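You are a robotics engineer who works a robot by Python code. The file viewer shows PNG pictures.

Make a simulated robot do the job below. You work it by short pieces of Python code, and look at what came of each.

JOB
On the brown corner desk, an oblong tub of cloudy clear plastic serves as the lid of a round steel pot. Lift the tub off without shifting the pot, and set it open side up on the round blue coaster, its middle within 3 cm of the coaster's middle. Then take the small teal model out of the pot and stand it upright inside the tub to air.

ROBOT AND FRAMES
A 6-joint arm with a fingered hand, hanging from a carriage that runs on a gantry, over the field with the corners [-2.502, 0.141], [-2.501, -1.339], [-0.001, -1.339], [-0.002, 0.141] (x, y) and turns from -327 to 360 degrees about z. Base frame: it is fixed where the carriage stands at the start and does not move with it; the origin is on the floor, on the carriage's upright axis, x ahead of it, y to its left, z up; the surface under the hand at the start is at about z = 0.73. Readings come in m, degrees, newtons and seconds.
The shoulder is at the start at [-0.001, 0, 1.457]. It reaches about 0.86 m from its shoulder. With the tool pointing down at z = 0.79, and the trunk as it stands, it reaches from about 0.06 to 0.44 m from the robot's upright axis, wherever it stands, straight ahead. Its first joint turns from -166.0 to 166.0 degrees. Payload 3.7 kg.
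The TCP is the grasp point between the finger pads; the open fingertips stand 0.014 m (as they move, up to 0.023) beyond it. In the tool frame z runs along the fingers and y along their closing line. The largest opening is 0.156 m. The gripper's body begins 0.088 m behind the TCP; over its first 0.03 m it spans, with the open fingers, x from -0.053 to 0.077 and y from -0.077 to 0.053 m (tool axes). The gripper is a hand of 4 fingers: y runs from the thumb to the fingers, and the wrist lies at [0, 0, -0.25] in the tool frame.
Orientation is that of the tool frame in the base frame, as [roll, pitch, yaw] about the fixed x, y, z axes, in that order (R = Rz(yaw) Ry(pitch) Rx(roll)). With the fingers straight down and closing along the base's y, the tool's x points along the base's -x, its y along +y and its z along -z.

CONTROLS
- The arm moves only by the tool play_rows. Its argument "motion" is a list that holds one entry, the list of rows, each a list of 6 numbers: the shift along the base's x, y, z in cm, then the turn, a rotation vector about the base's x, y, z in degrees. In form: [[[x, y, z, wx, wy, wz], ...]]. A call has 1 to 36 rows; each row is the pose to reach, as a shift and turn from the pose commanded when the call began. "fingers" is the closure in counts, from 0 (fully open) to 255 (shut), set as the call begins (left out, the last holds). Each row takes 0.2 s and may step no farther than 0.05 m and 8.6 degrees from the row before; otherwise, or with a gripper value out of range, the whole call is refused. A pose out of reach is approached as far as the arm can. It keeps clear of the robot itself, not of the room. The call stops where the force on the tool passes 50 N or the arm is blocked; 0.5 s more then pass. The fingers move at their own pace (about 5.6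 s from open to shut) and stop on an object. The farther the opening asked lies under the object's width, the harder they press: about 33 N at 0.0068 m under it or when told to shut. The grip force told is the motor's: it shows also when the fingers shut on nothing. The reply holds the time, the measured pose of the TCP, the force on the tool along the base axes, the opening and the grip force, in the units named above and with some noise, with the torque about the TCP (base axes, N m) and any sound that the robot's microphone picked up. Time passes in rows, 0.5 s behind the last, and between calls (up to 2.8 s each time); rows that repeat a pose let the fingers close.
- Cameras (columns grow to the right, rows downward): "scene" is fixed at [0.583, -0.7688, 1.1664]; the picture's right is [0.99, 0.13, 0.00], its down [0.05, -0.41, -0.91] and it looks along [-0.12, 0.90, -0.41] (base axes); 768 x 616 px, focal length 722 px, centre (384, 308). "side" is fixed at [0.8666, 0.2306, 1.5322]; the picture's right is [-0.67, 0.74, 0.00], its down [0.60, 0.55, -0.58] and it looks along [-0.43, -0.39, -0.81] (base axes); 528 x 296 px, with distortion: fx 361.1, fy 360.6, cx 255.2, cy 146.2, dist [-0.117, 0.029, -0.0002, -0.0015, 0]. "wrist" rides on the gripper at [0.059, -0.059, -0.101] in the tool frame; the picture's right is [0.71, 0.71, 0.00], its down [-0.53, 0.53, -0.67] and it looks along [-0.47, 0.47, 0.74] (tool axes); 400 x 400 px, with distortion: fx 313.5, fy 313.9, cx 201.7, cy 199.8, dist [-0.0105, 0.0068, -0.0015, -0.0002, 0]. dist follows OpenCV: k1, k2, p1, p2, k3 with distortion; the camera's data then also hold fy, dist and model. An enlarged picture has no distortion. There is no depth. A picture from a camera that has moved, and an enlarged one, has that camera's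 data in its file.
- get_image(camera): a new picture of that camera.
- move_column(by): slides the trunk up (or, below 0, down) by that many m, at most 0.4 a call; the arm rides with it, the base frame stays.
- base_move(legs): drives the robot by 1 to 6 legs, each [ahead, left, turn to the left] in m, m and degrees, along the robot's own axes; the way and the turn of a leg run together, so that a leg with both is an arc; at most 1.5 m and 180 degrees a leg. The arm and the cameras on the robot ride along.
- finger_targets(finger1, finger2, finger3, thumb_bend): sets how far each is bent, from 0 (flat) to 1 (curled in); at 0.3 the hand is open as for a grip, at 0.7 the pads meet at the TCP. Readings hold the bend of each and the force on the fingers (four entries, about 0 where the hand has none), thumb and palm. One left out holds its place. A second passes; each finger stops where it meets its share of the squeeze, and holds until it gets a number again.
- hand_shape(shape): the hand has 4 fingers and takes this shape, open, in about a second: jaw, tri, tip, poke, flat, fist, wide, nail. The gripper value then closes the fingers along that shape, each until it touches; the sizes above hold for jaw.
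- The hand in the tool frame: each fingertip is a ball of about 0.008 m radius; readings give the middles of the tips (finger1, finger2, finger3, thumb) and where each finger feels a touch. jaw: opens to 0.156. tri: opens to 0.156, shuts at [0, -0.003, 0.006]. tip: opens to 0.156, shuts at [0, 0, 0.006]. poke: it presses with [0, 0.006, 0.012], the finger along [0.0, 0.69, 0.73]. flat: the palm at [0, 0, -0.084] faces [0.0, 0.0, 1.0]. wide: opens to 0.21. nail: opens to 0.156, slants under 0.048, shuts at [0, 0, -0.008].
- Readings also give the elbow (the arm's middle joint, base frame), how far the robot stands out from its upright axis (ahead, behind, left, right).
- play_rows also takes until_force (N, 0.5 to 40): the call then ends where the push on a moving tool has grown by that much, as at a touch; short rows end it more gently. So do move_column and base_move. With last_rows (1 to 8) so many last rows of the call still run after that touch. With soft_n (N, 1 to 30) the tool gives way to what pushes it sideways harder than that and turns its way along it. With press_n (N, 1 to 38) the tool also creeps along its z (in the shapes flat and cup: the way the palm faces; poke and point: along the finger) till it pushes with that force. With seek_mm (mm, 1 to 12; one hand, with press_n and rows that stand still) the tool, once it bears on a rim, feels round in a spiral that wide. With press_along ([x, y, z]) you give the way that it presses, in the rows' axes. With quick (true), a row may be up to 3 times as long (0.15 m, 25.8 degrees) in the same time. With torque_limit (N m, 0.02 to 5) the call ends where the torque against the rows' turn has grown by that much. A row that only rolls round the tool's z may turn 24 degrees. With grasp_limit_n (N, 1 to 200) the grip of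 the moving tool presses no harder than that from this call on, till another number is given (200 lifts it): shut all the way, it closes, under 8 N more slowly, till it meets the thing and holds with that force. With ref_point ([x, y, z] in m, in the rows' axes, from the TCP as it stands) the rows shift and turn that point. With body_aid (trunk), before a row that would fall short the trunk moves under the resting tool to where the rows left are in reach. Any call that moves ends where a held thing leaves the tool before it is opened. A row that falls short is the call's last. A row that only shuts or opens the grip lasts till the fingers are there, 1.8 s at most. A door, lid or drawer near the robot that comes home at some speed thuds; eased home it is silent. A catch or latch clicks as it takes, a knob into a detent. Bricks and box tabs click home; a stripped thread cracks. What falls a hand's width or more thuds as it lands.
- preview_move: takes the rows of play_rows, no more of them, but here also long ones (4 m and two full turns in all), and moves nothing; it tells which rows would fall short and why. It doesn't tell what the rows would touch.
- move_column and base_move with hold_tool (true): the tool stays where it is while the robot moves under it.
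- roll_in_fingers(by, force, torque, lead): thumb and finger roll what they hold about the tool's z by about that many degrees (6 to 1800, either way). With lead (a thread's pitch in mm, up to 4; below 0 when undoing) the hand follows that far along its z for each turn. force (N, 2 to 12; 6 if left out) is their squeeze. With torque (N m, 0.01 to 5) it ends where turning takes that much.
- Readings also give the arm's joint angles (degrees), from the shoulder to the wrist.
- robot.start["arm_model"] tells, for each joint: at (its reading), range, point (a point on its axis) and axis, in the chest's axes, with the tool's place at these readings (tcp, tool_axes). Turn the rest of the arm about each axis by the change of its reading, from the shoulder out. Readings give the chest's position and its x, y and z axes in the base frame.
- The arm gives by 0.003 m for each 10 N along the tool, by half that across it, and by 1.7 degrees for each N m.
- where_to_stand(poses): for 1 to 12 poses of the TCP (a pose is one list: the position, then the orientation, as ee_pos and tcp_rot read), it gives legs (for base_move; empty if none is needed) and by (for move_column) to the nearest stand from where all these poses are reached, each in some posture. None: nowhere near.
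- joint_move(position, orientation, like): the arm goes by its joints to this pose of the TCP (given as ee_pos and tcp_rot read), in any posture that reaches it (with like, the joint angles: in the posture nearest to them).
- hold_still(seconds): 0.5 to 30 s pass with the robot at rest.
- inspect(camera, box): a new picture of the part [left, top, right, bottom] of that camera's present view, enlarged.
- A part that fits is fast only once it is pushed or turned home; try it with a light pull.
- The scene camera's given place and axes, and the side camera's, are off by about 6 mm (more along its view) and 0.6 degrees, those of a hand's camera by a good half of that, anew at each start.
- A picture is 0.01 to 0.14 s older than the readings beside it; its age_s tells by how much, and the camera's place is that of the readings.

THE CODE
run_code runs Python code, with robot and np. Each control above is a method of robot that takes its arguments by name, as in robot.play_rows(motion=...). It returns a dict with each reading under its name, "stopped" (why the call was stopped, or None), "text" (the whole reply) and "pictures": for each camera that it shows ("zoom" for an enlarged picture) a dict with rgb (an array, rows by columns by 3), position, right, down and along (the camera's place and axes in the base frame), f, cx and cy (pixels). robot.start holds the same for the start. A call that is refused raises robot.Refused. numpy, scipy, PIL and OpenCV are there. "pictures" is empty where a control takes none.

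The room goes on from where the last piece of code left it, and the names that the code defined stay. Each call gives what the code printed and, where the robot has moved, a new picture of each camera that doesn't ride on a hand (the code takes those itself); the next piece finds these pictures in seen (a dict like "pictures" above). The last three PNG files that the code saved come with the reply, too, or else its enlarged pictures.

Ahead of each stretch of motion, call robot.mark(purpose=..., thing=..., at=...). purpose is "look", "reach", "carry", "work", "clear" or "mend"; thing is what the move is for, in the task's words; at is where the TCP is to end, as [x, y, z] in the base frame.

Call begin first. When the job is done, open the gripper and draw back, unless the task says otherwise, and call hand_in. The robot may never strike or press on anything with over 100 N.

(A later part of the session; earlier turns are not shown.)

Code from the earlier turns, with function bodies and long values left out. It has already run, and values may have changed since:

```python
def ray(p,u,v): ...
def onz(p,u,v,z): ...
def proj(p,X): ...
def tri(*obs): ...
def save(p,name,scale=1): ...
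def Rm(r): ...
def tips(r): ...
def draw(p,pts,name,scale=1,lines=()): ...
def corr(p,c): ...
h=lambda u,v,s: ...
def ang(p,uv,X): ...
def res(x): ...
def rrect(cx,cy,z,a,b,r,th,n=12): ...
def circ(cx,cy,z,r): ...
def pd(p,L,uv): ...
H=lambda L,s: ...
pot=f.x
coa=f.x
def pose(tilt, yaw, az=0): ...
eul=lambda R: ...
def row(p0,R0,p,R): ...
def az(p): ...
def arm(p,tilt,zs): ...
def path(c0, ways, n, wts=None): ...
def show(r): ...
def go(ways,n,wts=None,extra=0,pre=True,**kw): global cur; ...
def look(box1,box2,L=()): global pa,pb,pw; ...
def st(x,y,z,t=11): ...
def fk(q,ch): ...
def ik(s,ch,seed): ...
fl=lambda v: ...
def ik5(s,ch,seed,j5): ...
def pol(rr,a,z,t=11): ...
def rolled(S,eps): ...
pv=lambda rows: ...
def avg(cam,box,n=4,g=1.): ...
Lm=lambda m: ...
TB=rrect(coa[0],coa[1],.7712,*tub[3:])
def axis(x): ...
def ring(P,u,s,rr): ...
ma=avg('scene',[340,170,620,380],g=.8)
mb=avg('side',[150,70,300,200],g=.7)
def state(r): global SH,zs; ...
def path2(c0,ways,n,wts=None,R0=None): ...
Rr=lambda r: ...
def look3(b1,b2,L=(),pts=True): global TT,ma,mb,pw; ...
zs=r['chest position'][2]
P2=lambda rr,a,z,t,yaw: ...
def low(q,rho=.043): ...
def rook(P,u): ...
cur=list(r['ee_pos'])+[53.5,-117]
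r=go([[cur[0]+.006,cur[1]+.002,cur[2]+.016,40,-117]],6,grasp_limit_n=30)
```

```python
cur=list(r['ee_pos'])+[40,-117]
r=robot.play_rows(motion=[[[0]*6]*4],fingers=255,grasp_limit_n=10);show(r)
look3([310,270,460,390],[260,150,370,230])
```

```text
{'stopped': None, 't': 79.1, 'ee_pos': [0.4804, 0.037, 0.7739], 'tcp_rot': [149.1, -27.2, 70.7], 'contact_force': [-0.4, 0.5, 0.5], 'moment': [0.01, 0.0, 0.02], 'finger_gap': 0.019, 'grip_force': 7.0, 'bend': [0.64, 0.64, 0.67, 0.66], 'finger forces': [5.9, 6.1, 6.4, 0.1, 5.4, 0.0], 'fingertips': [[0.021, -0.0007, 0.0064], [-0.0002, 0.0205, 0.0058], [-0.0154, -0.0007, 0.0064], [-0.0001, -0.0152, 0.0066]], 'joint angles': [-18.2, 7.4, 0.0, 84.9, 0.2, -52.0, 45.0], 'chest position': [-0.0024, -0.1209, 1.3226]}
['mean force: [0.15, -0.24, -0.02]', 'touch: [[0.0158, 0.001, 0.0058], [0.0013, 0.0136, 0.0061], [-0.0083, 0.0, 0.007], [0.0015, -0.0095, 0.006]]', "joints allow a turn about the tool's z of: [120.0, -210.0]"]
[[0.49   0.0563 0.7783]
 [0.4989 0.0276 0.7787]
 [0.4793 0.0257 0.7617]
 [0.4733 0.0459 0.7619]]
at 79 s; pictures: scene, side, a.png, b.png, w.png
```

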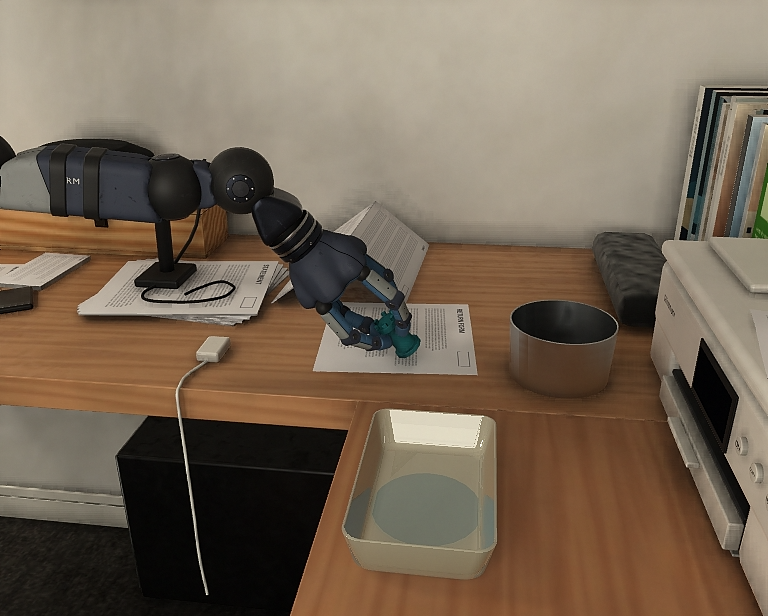

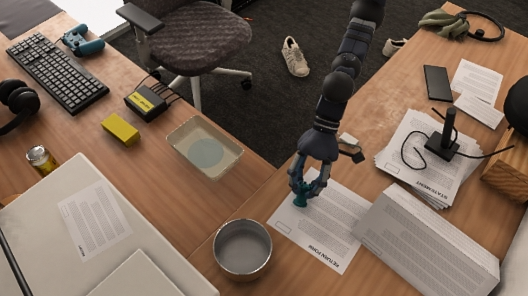

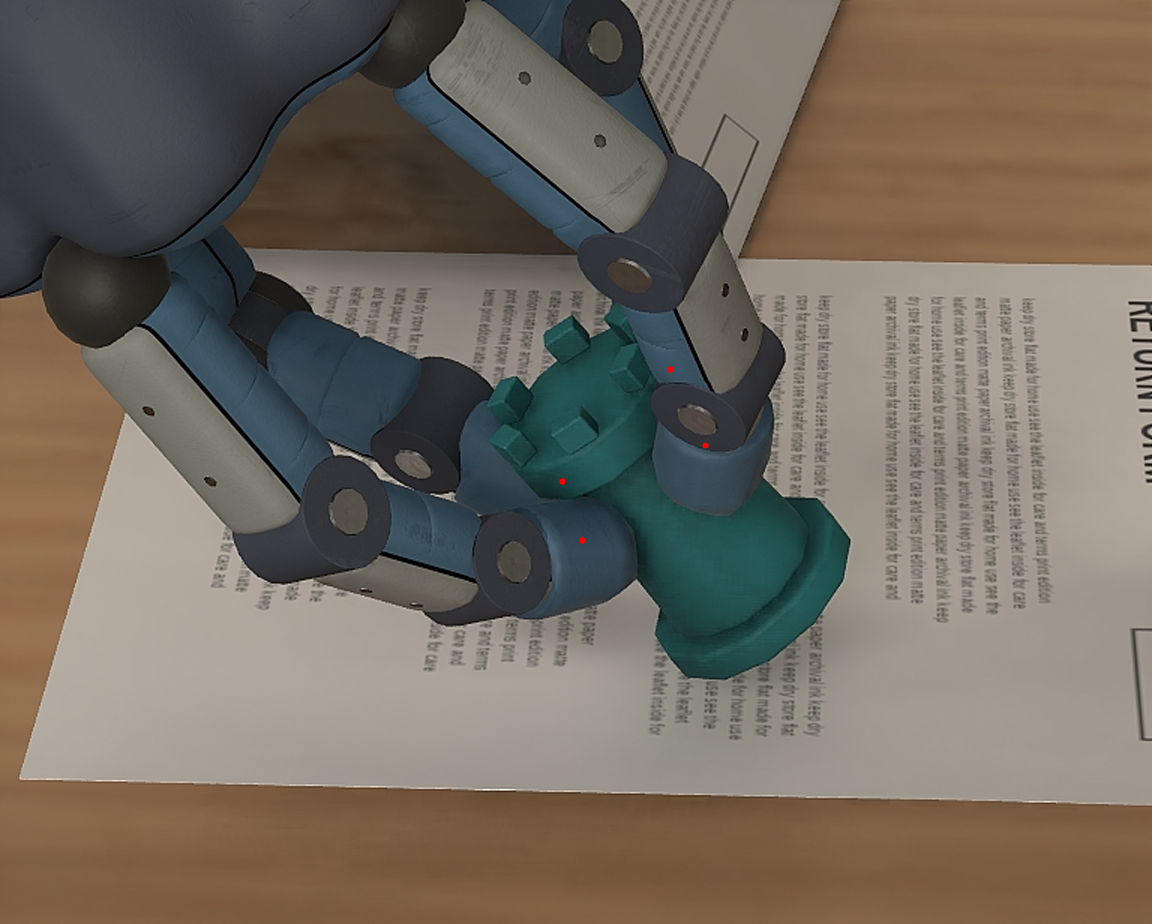

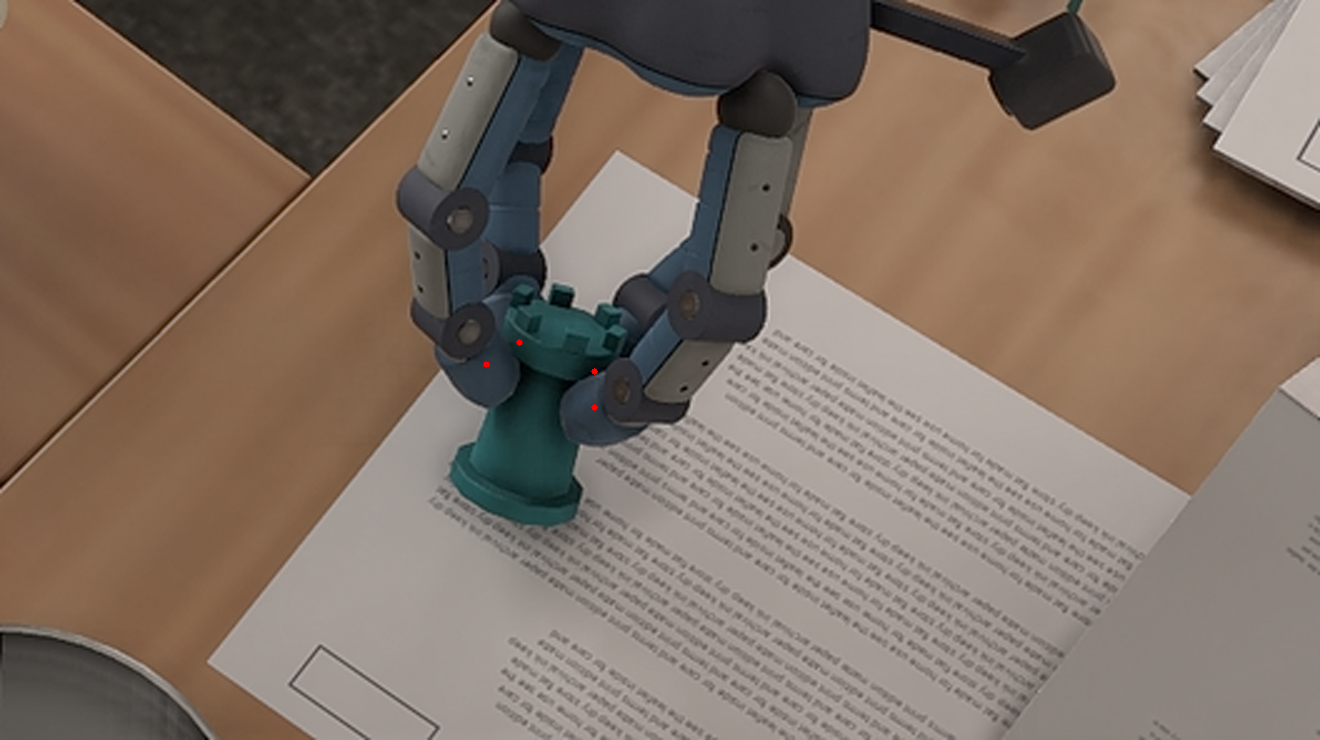

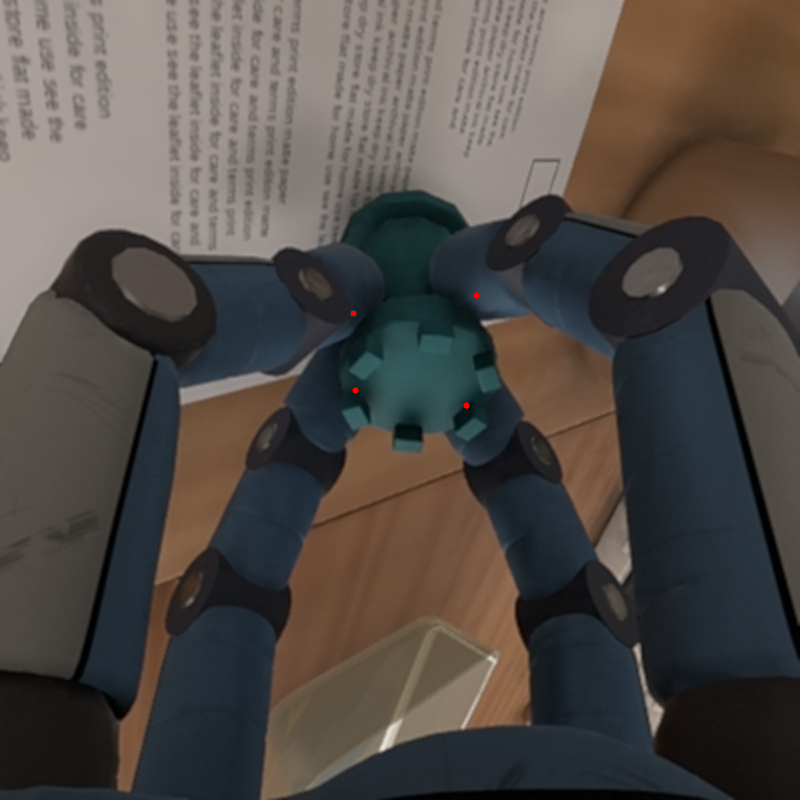

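```python
Pb,e1=tri((ma,*h(762,597,1.5)),(mb,*h(515,492,2.5)));Pt,e2=tri((ma,*h(578,402,1.5)),(mb,*h(566,326,2.5)))
Rc=Rr(r);print(Rc.inv().apply(Pb-r['ee_pos']),Rc.inv().apply(Pt-r['ee_pos']),e1,e2)
ways=[P2(.528,12,.815,25,-123),P2(.555,-12.4,.846,0,-147.4)]
rows,S=path2(cur,ways,22,wts=[1,2],R0=Rr(r));print([tuple(map(float,arm(q[:3],q[3],zs))) for q in S]);print(rows[0],pv(rows));assert pv(rows).startswith('every')
robot.mark(purpose='carry',thing='small teal model',at=fl(ways[-1][:2])+[.776])
r=robot.play_rows(motion=[rows]);show(r);cur=list(ways[-1])
look3([300,330,560,590],[140,80,280,200],pts=False)
```

```text
[ 0.0016 -0.0009  0.0424] [ 0.0022  0.0008 -0.0072] [np.float64(2.061034514202316e-05), np.float64(2.0610345141975842e-05)] [np.float64(0.0001645589132804238), np.float64(0.00016455891328036147)]
[(0.4972, -53.5), (0.4968, -55.6), (0.4965, -58.4), (0.4968, -61.8), (0.4976, -65.4), (0.4994, -69.2), (0.5021, -72.9), (0.5057, -76.4), (0.51, -79.5), (0.5151, -82.5), (0.521, -85.2), (0.5276, -87.6), (0.535, -89.5), (0.543, -91.0), (0.5515, -92.0), (0.5602, -92.5), (0.5688, -92.4), (0.5771, -91.8), (0.5848, -90.8), (0.5913, -89.5), (0.5963, -88.0), (0.5994, -86.9)]
[0.1721458788603747, -0.11372572350523552, 0.20639611358835852, -0.2200405436928435, 0.889916679341267, -0.19353258572044182] every row is in reach
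{'stopped': None, 't': 84.0, 'ee_pos': [0.5377, -0.2398, 0.8463], 'tcp_rot': [-179.9, 0.0, 32.8], 'contact_force': [0.0, 0.7, 0.0], 'moment': [-0.05, -0.04, -0.01], 'finger_gap': 0.0208, 'grip_force': 6.8, 'bend': [0.64, 0.64, 0.67, 0.65], 'finger forces': [6.1, 6.2, 6.5, 0.1, 5.8, 0.0], 'fingertips': [[0.0217, -0.0001, 0.0041], [-0.0002, 0.0205, 0.0058], [-0.0154, -0.0007, 0.0064], [-0.0001, -0.0152, 0.0066]], 'joint angles': [12.6, 51.7, 0.0, 36.6, -0.4, -88.5, 45.1], 'chest position': [-0.0025, -0.1208, 1.3226]}
['touch: [[0.015, 0.0008, 0.0061], [0.0008, 0.0142, 0.0044], [-0.0088, 0.0006, 0.0067], [0.0005, -0.0108, 0.0064]]', "joints allow a turn about the tool's z of: [130.0, -220.0]"]
[[ 0.5559 -0.228   0.8422]
 [ 0.5486 -0.2571  0.8405]
 [ 0.5244 -0.2475  0.8399]
 [ 0.5294 -0.2271  0.8397]]
at 84 s; pictures: scene, side, a.png, b.png, w.png
```

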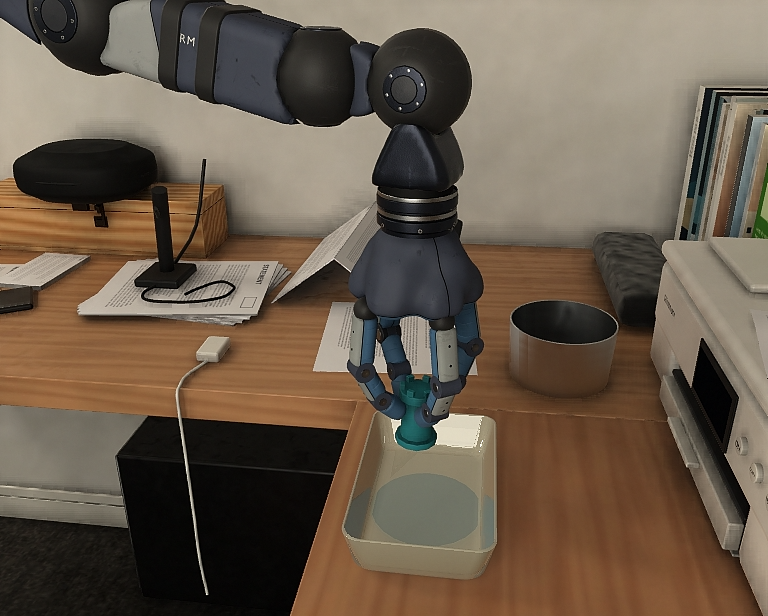

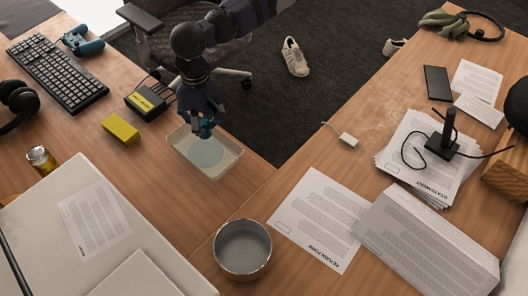

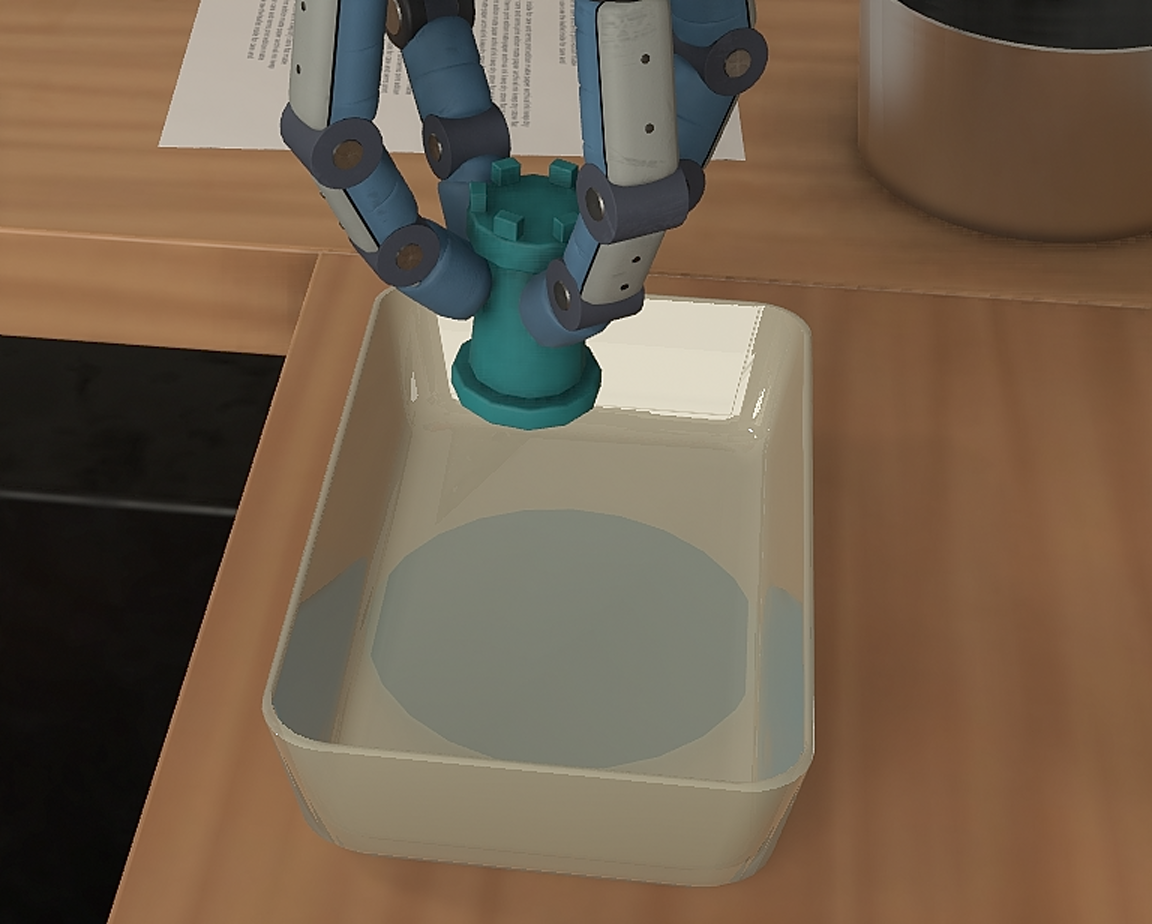

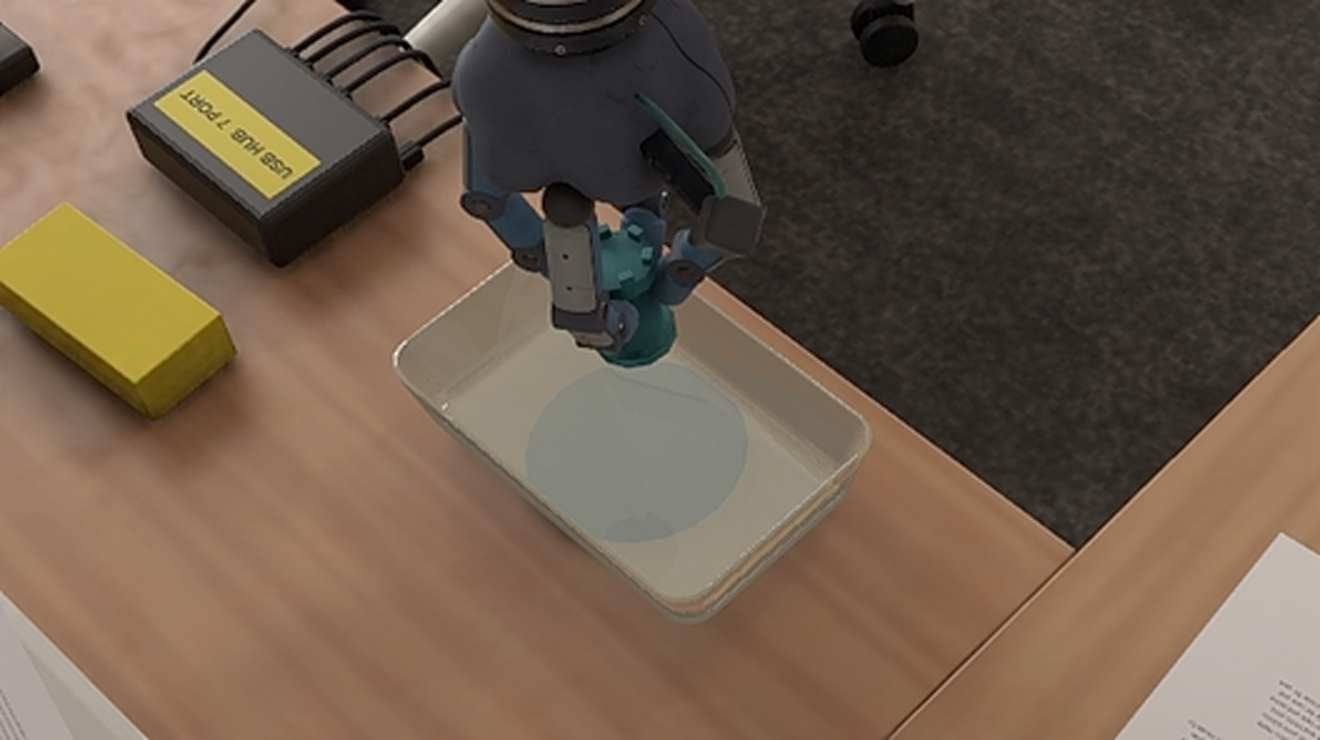

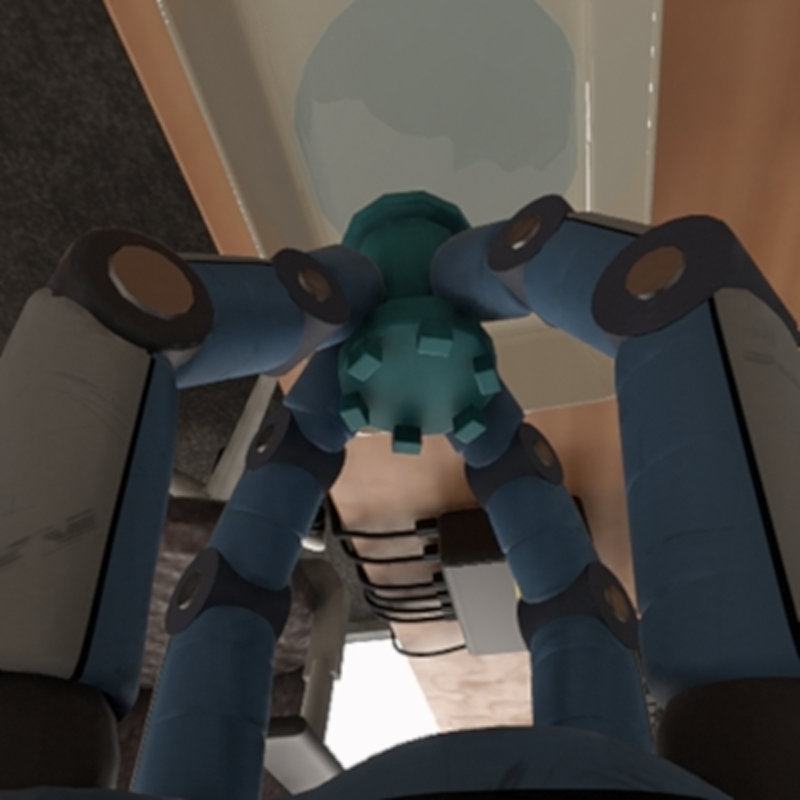

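```python
r=robot.move_column(by=-.064);show(r);assert r['stopped'] is None
rows=[[0,0,-.15*i,0,0,0] for i in range(1,8)];print(pv(rows))
r=robot.play_rows(motion=[rows],until_force=2.5);show(r)
look3([320,380,530,590],[140,80,280,200],[TB],pts=False)
```

```text
{'stopped': None, 't': 85.3, 'ee_pos': [0.5376, -0.2411, 0.7829], 'tcp_rot': [180.0, 0.0, 32.8], 'contact_force': [0.5, 0.2, 0.1], 'moment': [-0.01, -0.01, 0.02], 'finger_gap': 0.0208, 'grip_force': 7.5, 'bend': [0.64, 0.64, 0.67, 0.65], 'finger forces': [6.1, 6.1, 6.5, 0.0, 5.8, 0.0], 'fingertips': [[0.0217, -0.0001, 0.0041], [-0.0002, 0.0205, 0.0058], [-0.0154, -0.0007, 0.0064], [-0.0001, -0.0152, 0.0066]], 'joint angles': [12.4, 51.6, 0.0, 36.9, 1.0, -88.6, 43.9], 'chest position': [-0.001, -0.1204, 1.2592]}
['touch: [[0.0151, 0.0013, 0.0057], [0.0008, 0.0142, 0.0049], [-0.0094, 0.0, 0.0068], [0.0005, -0.0103, 0.0056]]']
every row is in reach
{'stopped': "stopped in row 5: the force on the tool changed by as much as was asked; the commanded pose now lies on the row's line, as far along as the tool got", 't': 86.9, 'ee_pos': [0.5388, -0.2405, 0.7774], 'tcp_rot': [180.0, 0.1, 32.8], 'contact_force': [0.2, 0.1, 0.2], 'moment': [-0.05, 0.0, 0.0], 'finger_gap': 0.0207, 'grip_force': 8.2, 'bend': [0.64, 0.64, 0.67, 0.65], 'finger forces': [7.3, 7.2, 7.4, 0.1, 6.3, 0.0], 'fingertips': [[0.0217, -0.0001, 0.0041], [0.0008, 0.0197, 0.0054], [-0.0154, -0.0007, 0.0064], [-0.0001, -0.0152, 0.0066]], 'joint angles': [12.1, 52.5, 0.0, 34.2, 2.4, -86.7, 42.7], 'chest position': [-0.0011, -0.1204, 1.2592]}
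['touch: [[0.0149, 0.0009, 0.0057], [0.001, 0.0138, 0.0061], [-0.0084, -0.0003, 0.0061], [0.0011, -0.0098, 0.0045]]', "joints allow a turn about the tool's z of: [130.0, -220.0]", "stopped in row 5: the force on the tool changed by as much as was asked; the commanded pose now lies on the row's line, as far along as the tool got"]
[[ 0.557  -0.2287  0.7733]
 [ 0.5501 -0.2566  0.772 ]
 [ 0.5255 -0.2483  0.771 ]
 [ 0.5305 -0.2278  0.7708]]
at 87 s; pictures: scene, side, a.png, b.png, w.png
```

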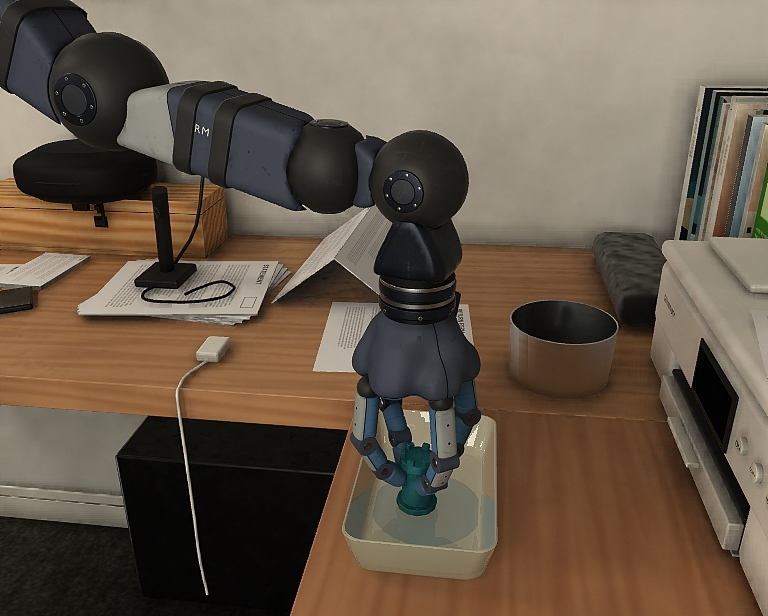

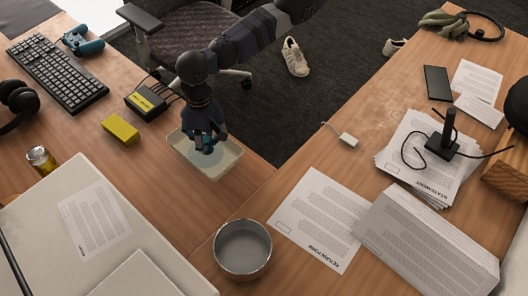

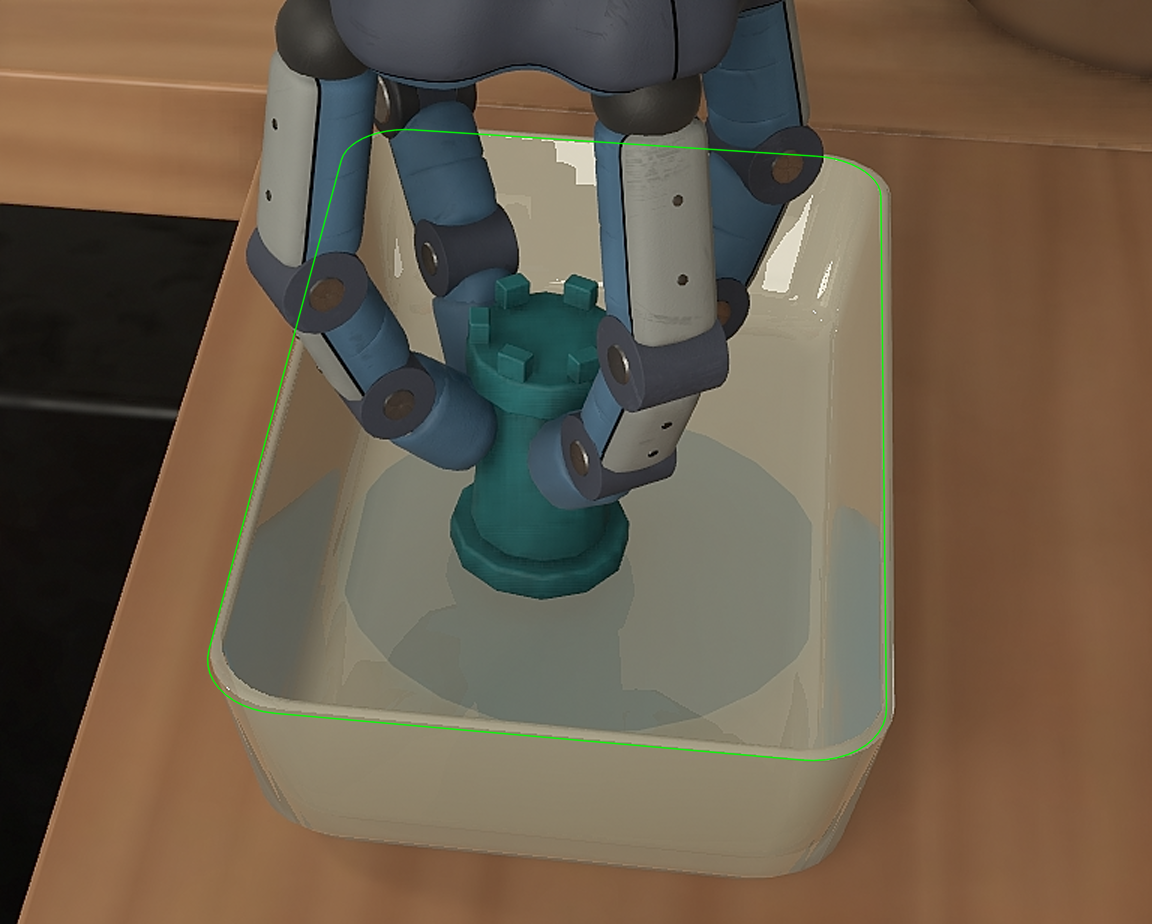

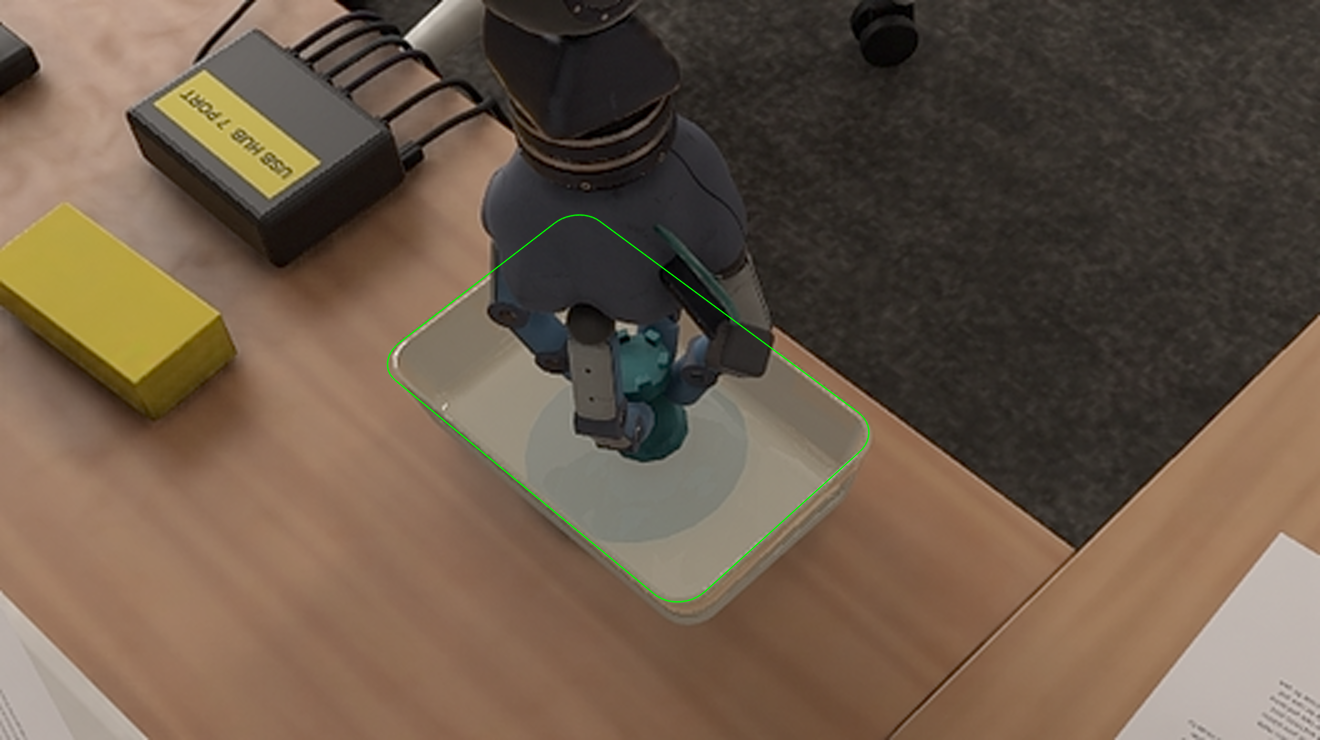

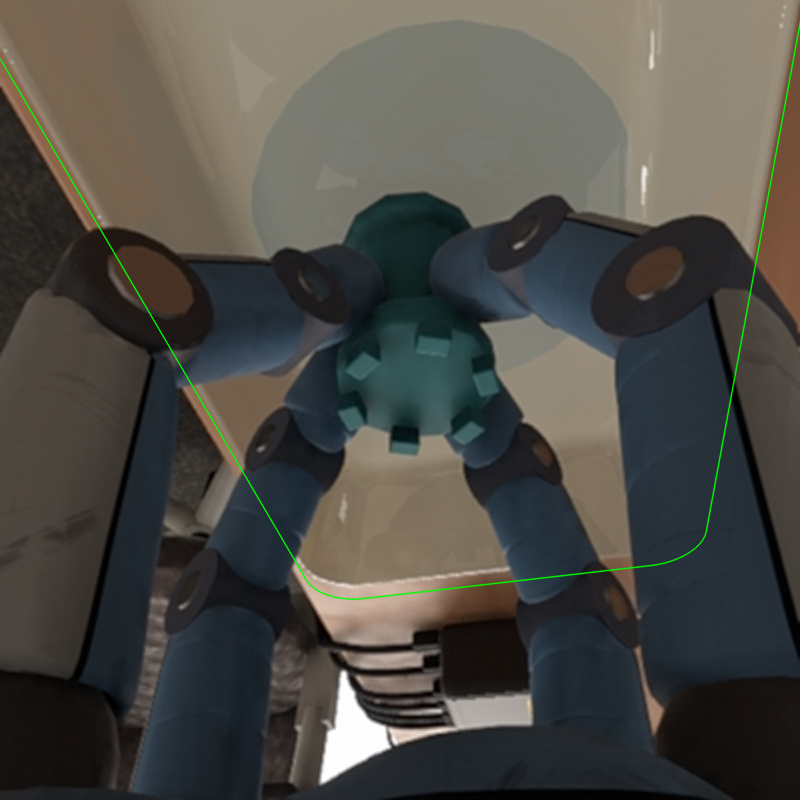

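```python
robot.mark(purpose='clear',thing='small teal model',at=[.540,-.241,.915])
r=robot.play_rows(motion=[[[0]*6]*2+[[.15,0,0,0,0,0]]*3],fingers=175);show(r)
assert r['finger_gap']>.045 and max(r['finger forces'])<.6
r=robot.move_column(by=.14);show(r)
fa=avg('scene',[320,385,530,590],g=.85);fb=avg('side',[150,110,330,290],g=.8);fc=avg('side',[155,115,260,190],g=.8)
draw(fa,[],'a.png',1.5,[TB,circ(*coa)]);draw(fb,[],'b.png',2.5,[TB,circ(*coa),circ(*pot)]);draw(fc,[],'w.png',2.5,[TB,circ(*coa)])
```

```text
{'stopped': None, 't': 89.0, 'ee_pos': [0.5391, -0.2405, 0.7771], 'tcp_rot': [180.0, 0.1, 32.8], 'contact_force': [-0.1, 0.1, -0.1], 'moment': [-0.02, -0.01, -0.02], 'finger_gap': 0.0507, 'grip_force': 0.0, 'bend': [0.57, 0.58, 0.57, 0.57], 'finger forces': [0.0, 0.0, 0.1, 0.0, 0.0, 0.1], 'fingertips': [[0.0336, 0.0005, 0.0066], [0.0005, 0.0319, 0.0055], [-0.033, 0.0005, 0.007], [-0.0004, -0.032, 0.0058]], 'joint angles': [12.1, 52.8, 0.0, 33.5, 2.3, -86.3, 42.9], 'chest position': [-0.0011, -0.1204, 1.2592]}
['mean force: [0.05, 0.14, 0.6]', "joints allow a turn about the tool's z of: [130.0, -220.0]"]
{'stopped': None, 't': 91.3, 'ee_pos': [0.5406, -0.2402, 0.9192], 'tcp_rot': [-179.9, 0.1, 32.8], 'contact_force': [0.3, -0.7, -0.6], 'moment': [-0.01, -0.03, -0.03], 'finger_gap': 0.0507, 'grip_force': 0.0, 'bend': [0.57, 0.58, 0.57, 0.57], 'finger forces': [0.0, 0.0, 0.1, 0.0, 0.0, 0.0], 'fingertips': [[0.0336, 0.0005, 0.0066], [0.0005, 0.0319, 0.0055], [-0.033, 0.0005, 0.007], [-0.0004, -0.032, 0.0058]], 'joint angles': [12.2, 52.8, 0.0, 33.5, 1.6, -86.4, 43.4], 'chest position': [-0.0009, -0.1214, 1.3974]}
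[]
at 91 s; pictures: scene, side, a.png, b.png, w.png
```

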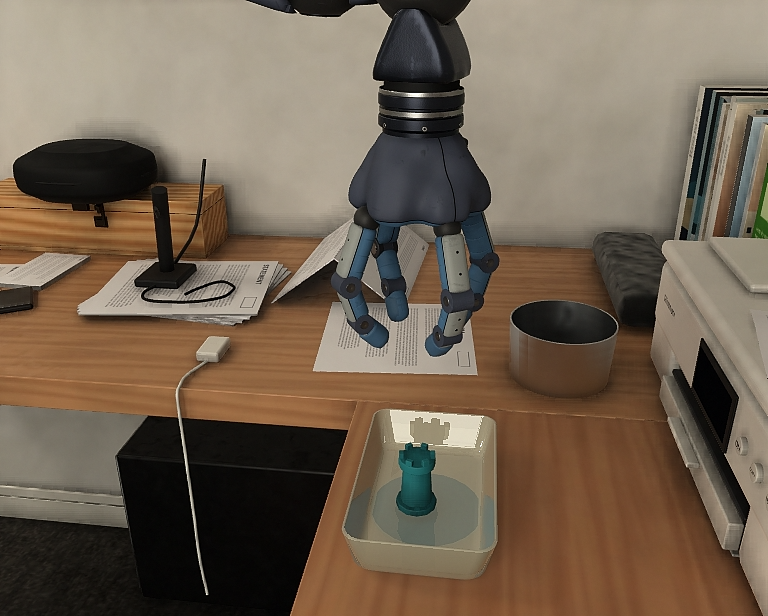

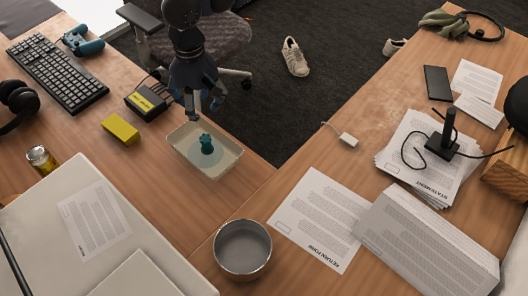

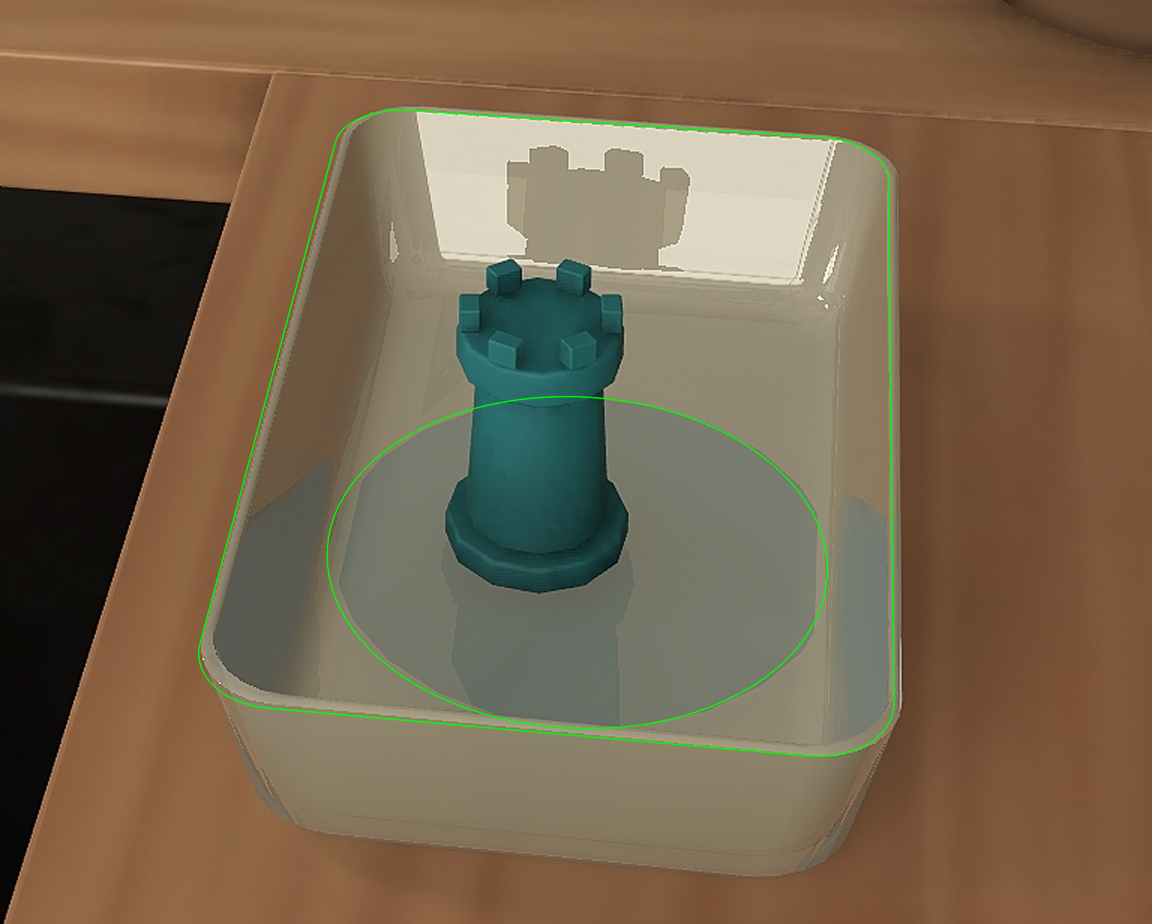

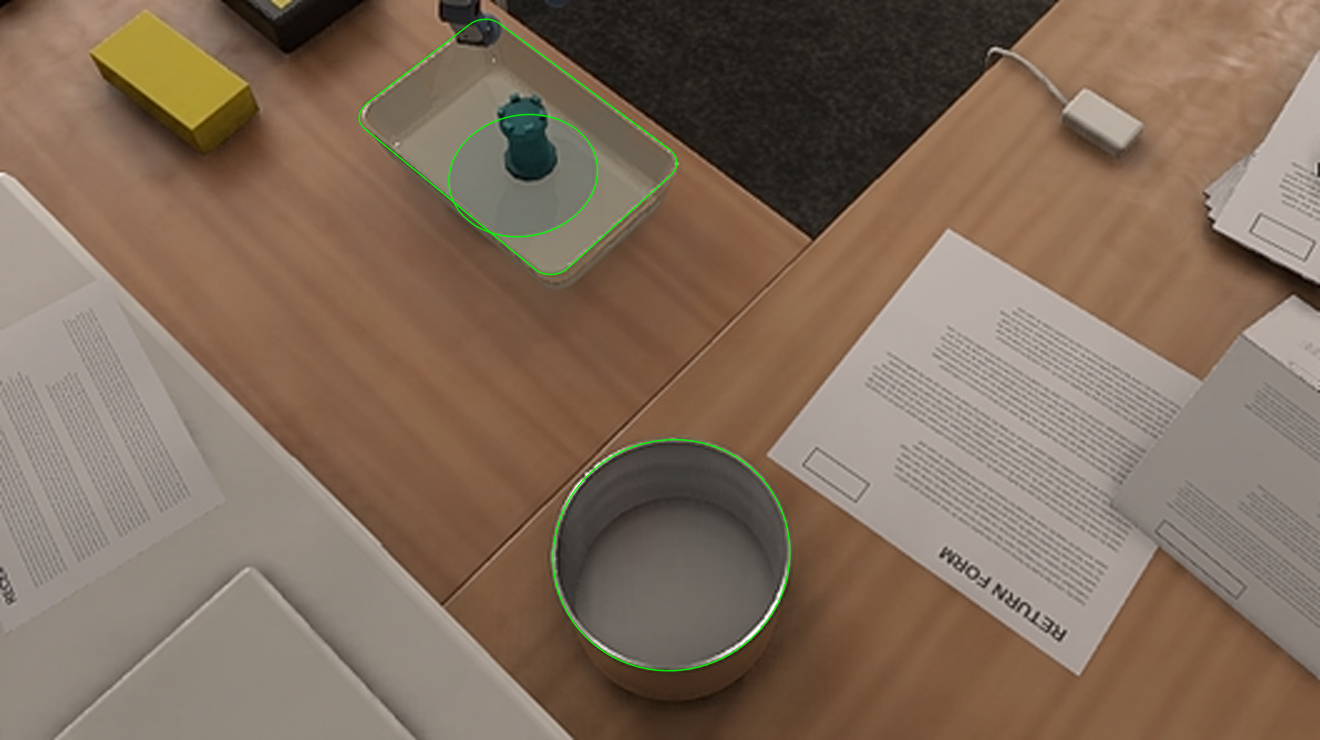

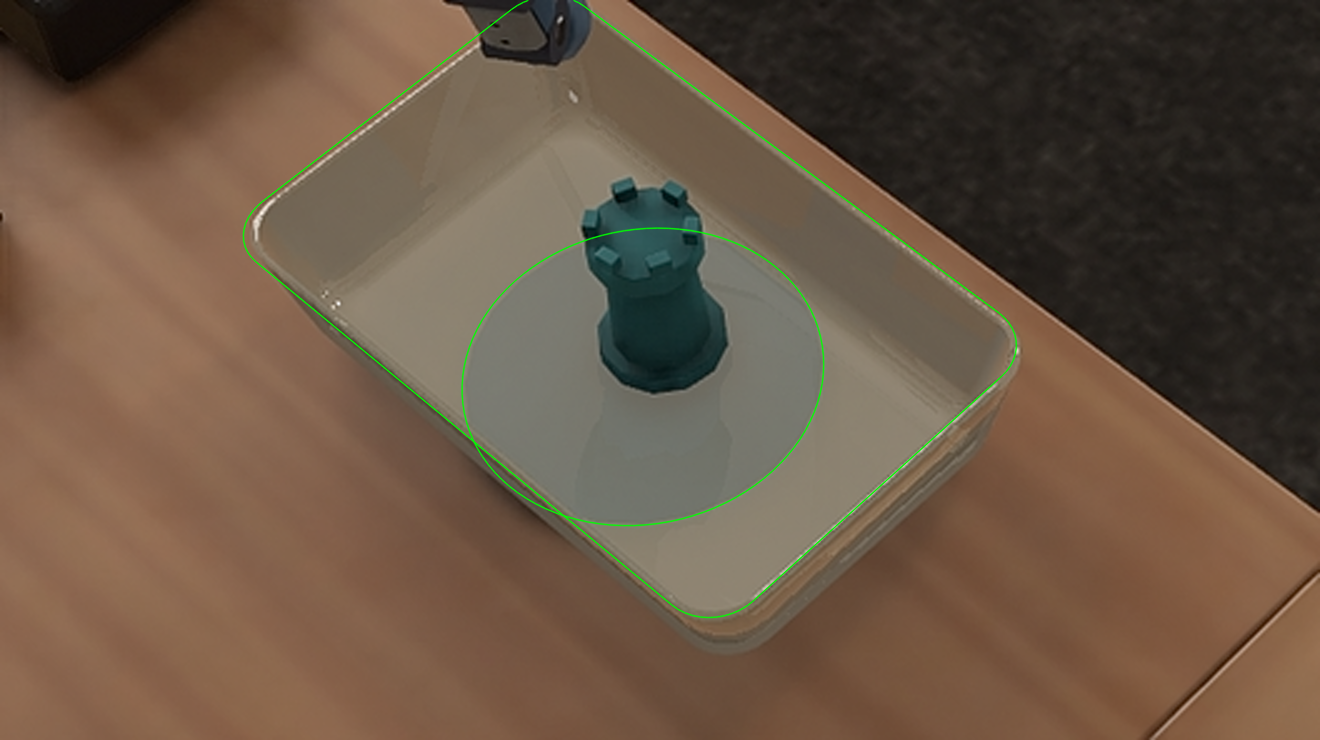

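Request:
hand_in()

```text
Handed in.
```

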